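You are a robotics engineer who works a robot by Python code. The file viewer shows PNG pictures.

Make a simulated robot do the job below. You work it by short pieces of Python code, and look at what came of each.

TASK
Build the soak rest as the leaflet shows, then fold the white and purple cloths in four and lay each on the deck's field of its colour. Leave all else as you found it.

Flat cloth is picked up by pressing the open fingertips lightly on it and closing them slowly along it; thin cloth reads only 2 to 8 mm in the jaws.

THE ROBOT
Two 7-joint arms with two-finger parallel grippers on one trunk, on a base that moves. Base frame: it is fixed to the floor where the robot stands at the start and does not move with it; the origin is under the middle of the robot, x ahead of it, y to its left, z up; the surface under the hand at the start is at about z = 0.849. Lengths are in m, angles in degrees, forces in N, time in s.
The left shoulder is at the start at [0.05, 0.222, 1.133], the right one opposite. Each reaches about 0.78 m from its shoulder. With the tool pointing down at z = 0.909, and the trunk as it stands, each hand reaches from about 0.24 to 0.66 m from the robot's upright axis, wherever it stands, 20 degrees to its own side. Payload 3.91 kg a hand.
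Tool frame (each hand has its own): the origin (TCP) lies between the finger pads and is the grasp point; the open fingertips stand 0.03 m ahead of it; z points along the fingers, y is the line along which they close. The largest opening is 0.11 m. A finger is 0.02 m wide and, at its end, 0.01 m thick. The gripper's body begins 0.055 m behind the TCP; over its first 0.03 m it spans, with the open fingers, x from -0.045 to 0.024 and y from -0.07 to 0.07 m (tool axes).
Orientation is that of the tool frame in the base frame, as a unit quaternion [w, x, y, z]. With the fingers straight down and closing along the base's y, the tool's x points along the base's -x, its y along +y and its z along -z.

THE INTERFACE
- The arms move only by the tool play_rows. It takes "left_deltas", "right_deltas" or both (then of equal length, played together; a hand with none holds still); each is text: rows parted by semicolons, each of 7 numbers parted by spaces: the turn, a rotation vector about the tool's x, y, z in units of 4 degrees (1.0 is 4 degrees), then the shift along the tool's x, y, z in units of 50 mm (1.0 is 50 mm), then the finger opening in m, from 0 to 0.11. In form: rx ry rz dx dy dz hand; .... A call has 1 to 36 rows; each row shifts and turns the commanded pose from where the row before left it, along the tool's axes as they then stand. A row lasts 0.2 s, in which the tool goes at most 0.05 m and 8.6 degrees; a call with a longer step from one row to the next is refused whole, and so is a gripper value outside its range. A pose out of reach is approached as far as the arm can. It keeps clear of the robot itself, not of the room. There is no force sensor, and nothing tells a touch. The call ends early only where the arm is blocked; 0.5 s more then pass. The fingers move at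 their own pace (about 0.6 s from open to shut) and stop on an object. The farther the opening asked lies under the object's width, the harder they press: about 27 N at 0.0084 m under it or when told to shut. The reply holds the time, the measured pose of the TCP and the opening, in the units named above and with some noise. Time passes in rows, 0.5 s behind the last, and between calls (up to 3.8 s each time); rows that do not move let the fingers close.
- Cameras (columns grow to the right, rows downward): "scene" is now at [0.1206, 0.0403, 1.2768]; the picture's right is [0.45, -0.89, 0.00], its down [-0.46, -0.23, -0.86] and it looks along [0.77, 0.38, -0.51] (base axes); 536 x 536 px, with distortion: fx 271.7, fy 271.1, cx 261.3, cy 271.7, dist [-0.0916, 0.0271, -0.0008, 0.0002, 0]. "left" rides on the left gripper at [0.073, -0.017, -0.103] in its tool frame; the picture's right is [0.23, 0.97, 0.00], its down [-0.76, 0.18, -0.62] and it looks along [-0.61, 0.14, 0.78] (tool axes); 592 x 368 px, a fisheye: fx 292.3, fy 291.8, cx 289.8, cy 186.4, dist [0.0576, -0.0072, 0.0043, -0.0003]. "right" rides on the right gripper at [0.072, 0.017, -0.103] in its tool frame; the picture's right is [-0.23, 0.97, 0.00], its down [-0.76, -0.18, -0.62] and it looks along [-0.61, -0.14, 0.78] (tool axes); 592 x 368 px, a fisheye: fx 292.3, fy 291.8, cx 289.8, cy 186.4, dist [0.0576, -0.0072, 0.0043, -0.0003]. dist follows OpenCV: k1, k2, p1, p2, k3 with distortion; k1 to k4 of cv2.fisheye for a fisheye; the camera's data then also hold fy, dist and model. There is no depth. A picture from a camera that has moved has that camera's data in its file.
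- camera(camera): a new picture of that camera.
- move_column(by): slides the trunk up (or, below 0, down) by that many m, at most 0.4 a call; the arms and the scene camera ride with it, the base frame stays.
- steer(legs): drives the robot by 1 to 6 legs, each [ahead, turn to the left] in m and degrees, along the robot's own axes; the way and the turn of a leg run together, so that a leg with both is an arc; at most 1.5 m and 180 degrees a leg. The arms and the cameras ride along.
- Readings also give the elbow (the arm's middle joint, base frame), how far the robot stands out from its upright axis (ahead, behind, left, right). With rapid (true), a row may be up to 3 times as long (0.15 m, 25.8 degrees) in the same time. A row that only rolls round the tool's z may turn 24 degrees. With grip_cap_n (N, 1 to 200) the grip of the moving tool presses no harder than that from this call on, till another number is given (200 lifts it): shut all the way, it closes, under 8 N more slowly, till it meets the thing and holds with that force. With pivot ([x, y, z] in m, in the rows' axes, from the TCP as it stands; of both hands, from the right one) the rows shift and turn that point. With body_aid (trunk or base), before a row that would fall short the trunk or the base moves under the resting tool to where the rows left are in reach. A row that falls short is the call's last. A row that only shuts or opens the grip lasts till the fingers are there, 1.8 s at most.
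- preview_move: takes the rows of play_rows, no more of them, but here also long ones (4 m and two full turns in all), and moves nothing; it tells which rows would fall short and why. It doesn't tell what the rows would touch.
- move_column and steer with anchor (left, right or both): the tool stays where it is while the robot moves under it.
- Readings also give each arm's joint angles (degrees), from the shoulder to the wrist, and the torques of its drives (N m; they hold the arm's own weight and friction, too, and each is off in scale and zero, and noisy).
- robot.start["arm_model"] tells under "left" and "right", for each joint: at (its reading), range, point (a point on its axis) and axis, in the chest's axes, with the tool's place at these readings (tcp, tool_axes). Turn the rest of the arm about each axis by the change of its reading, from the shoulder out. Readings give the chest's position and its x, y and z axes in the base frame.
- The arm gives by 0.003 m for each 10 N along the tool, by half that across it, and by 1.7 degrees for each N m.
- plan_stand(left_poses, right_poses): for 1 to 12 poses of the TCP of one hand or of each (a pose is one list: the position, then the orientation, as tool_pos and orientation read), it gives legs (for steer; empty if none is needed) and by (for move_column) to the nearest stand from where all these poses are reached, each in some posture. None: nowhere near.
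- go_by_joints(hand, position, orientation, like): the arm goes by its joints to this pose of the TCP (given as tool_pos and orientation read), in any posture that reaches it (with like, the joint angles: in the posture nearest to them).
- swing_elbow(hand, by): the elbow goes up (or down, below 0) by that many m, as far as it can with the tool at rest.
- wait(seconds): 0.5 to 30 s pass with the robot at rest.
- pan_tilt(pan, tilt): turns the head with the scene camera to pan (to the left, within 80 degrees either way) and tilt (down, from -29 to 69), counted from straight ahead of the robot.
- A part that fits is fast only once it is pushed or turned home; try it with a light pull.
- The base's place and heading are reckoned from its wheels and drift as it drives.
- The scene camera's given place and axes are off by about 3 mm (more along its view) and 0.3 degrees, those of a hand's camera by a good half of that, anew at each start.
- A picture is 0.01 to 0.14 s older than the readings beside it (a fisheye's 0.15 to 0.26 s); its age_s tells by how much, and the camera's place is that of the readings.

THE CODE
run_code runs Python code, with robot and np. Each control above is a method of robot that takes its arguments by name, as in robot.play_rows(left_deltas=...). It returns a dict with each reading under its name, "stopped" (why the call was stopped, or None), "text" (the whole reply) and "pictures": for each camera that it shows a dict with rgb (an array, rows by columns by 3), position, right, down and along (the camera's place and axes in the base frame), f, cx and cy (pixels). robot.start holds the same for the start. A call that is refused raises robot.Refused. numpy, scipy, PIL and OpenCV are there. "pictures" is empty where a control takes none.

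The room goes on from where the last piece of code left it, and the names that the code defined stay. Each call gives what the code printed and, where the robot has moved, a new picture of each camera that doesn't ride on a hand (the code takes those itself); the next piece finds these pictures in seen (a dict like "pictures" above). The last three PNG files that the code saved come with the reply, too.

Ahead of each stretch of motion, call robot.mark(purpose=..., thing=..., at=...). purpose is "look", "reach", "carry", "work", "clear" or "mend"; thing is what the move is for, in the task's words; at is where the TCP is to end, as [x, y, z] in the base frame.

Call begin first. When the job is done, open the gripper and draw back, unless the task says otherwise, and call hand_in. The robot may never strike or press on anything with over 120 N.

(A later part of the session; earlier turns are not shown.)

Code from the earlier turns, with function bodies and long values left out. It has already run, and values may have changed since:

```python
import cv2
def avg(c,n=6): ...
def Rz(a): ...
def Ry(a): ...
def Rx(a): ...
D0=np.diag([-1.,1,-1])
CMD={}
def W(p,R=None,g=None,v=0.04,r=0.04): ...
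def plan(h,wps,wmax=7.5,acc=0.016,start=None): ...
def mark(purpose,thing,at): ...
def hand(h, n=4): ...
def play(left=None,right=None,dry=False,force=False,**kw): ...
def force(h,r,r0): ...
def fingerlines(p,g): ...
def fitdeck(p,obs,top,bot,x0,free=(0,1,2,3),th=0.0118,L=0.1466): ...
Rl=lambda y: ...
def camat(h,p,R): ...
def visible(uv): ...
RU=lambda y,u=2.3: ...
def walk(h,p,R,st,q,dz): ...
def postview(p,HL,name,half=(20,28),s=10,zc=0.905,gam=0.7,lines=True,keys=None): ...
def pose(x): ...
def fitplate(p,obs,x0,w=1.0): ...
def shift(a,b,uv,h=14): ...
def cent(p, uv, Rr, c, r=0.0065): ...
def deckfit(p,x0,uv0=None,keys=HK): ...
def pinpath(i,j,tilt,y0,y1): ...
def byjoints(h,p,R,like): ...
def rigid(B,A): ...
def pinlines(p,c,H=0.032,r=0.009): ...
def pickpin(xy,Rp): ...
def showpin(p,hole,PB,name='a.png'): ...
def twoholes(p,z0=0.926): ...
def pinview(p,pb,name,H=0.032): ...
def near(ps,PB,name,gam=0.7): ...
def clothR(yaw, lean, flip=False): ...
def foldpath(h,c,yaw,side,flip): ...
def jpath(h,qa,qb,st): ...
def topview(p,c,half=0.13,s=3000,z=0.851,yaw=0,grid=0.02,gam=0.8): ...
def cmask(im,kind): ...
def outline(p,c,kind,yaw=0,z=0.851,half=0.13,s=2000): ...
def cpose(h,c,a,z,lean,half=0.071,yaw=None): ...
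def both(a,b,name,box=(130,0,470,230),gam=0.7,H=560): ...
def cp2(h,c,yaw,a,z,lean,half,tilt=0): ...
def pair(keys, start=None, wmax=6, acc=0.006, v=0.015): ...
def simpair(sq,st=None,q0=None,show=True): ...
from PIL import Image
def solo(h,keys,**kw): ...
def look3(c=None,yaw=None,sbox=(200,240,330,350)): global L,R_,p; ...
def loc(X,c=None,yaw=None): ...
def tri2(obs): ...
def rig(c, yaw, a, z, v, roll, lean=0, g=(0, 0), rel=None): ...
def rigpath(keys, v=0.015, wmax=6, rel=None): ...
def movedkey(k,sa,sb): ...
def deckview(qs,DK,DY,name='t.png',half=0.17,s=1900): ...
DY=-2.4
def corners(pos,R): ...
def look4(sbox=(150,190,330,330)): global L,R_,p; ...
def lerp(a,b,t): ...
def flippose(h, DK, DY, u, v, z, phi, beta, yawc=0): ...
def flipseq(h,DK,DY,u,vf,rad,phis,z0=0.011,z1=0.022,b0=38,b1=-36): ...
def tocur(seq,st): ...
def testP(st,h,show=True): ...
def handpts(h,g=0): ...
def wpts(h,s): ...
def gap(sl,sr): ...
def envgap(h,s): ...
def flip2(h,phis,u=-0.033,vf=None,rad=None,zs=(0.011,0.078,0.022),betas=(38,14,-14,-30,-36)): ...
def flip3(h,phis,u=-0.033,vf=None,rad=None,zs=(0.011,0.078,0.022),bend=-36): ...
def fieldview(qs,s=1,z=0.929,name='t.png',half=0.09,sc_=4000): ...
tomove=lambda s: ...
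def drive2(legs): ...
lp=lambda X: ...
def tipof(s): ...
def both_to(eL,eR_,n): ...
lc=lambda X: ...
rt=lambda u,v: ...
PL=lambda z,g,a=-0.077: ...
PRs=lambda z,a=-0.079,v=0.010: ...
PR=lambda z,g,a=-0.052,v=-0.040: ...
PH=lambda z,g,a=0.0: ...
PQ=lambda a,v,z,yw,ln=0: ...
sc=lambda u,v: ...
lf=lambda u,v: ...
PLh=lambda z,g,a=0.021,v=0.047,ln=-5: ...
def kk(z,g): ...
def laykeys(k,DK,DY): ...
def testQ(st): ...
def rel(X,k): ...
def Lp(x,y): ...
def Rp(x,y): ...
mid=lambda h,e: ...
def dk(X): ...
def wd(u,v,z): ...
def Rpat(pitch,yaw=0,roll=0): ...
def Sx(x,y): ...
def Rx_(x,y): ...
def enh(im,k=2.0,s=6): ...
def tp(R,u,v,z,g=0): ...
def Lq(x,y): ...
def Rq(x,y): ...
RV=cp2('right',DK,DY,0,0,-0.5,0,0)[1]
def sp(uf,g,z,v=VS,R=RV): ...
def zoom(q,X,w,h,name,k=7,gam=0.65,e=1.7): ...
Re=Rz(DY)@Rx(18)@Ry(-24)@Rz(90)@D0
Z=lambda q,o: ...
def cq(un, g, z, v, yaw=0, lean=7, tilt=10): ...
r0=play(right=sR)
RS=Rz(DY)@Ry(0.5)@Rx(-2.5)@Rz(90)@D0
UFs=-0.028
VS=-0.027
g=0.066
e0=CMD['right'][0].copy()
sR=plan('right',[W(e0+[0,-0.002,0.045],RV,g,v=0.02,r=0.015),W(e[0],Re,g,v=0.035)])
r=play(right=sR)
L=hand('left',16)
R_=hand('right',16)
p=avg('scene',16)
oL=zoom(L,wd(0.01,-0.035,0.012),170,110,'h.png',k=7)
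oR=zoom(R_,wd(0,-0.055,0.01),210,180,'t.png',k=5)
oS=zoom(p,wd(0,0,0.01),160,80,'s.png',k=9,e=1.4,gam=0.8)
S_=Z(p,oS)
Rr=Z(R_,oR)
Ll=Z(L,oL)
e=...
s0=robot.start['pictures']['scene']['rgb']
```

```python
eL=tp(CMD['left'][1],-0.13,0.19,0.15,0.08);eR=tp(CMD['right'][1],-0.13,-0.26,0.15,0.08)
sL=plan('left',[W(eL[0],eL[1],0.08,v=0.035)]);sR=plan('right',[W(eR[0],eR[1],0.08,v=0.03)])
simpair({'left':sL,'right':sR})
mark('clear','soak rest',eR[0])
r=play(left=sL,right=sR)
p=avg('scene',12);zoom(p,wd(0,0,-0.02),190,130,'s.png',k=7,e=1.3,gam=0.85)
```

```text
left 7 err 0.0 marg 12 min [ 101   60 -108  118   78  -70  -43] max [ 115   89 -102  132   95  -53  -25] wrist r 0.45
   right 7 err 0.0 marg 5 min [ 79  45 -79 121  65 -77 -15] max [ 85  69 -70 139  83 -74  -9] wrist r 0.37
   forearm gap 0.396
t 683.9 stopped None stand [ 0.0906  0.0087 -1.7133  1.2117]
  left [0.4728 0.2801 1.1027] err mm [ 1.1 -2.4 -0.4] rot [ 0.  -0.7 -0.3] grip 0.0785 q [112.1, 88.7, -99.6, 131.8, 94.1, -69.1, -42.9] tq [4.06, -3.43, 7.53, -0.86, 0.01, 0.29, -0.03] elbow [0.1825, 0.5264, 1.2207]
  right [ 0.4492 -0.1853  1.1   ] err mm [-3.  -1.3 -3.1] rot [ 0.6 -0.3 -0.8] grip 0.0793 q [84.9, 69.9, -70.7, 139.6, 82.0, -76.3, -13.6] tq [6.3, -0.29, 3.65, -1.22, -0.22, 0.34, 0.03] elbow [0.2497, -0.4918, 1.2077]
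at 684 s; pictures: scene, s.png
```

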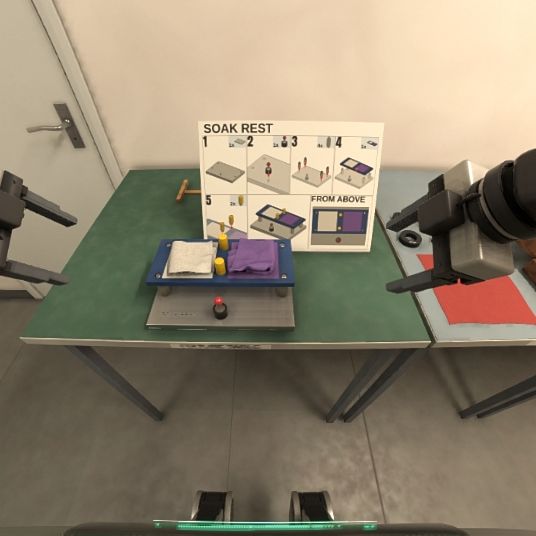

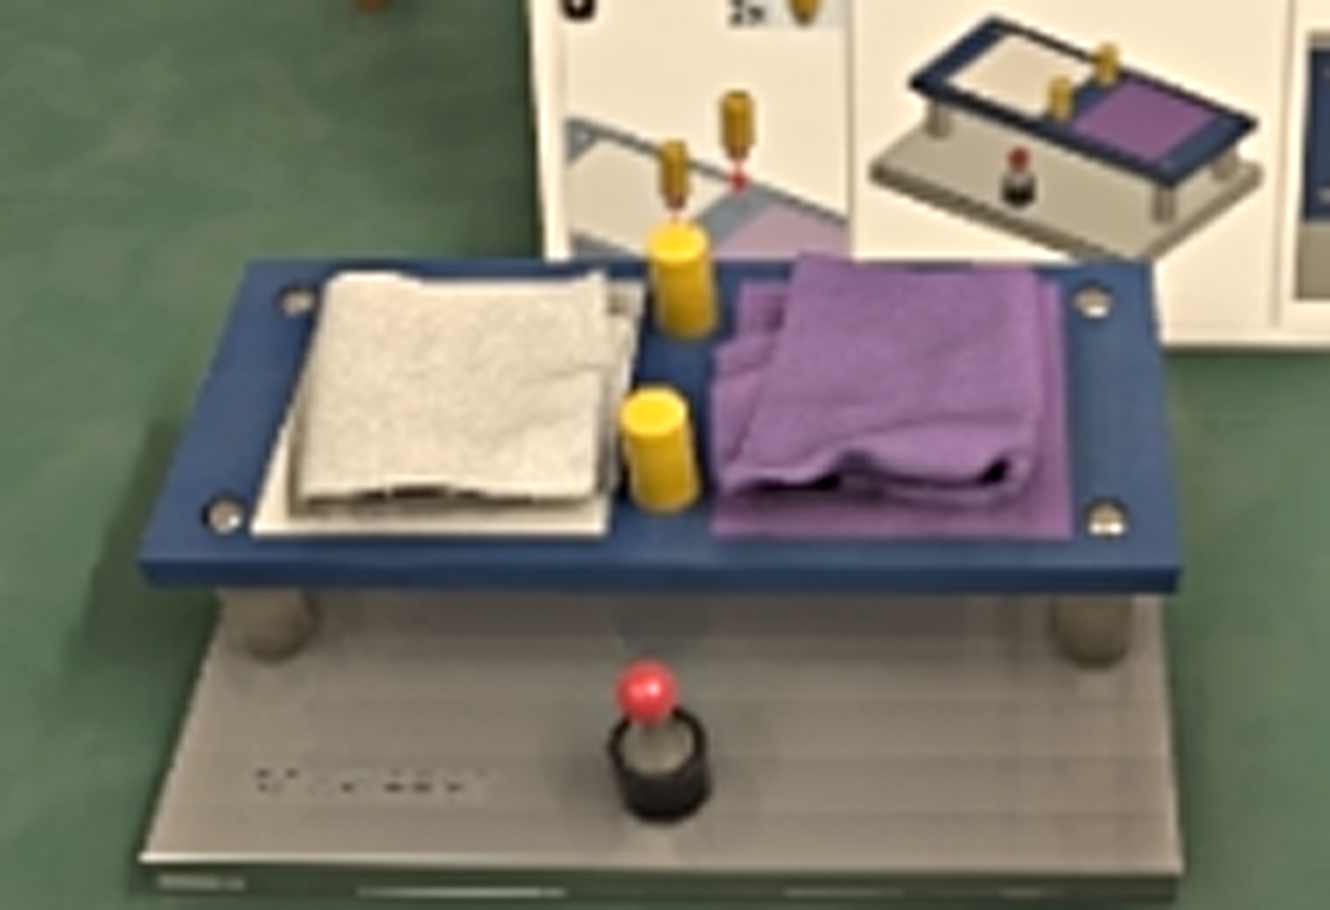

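Request:
hand_in()

```text
Handed in.
```

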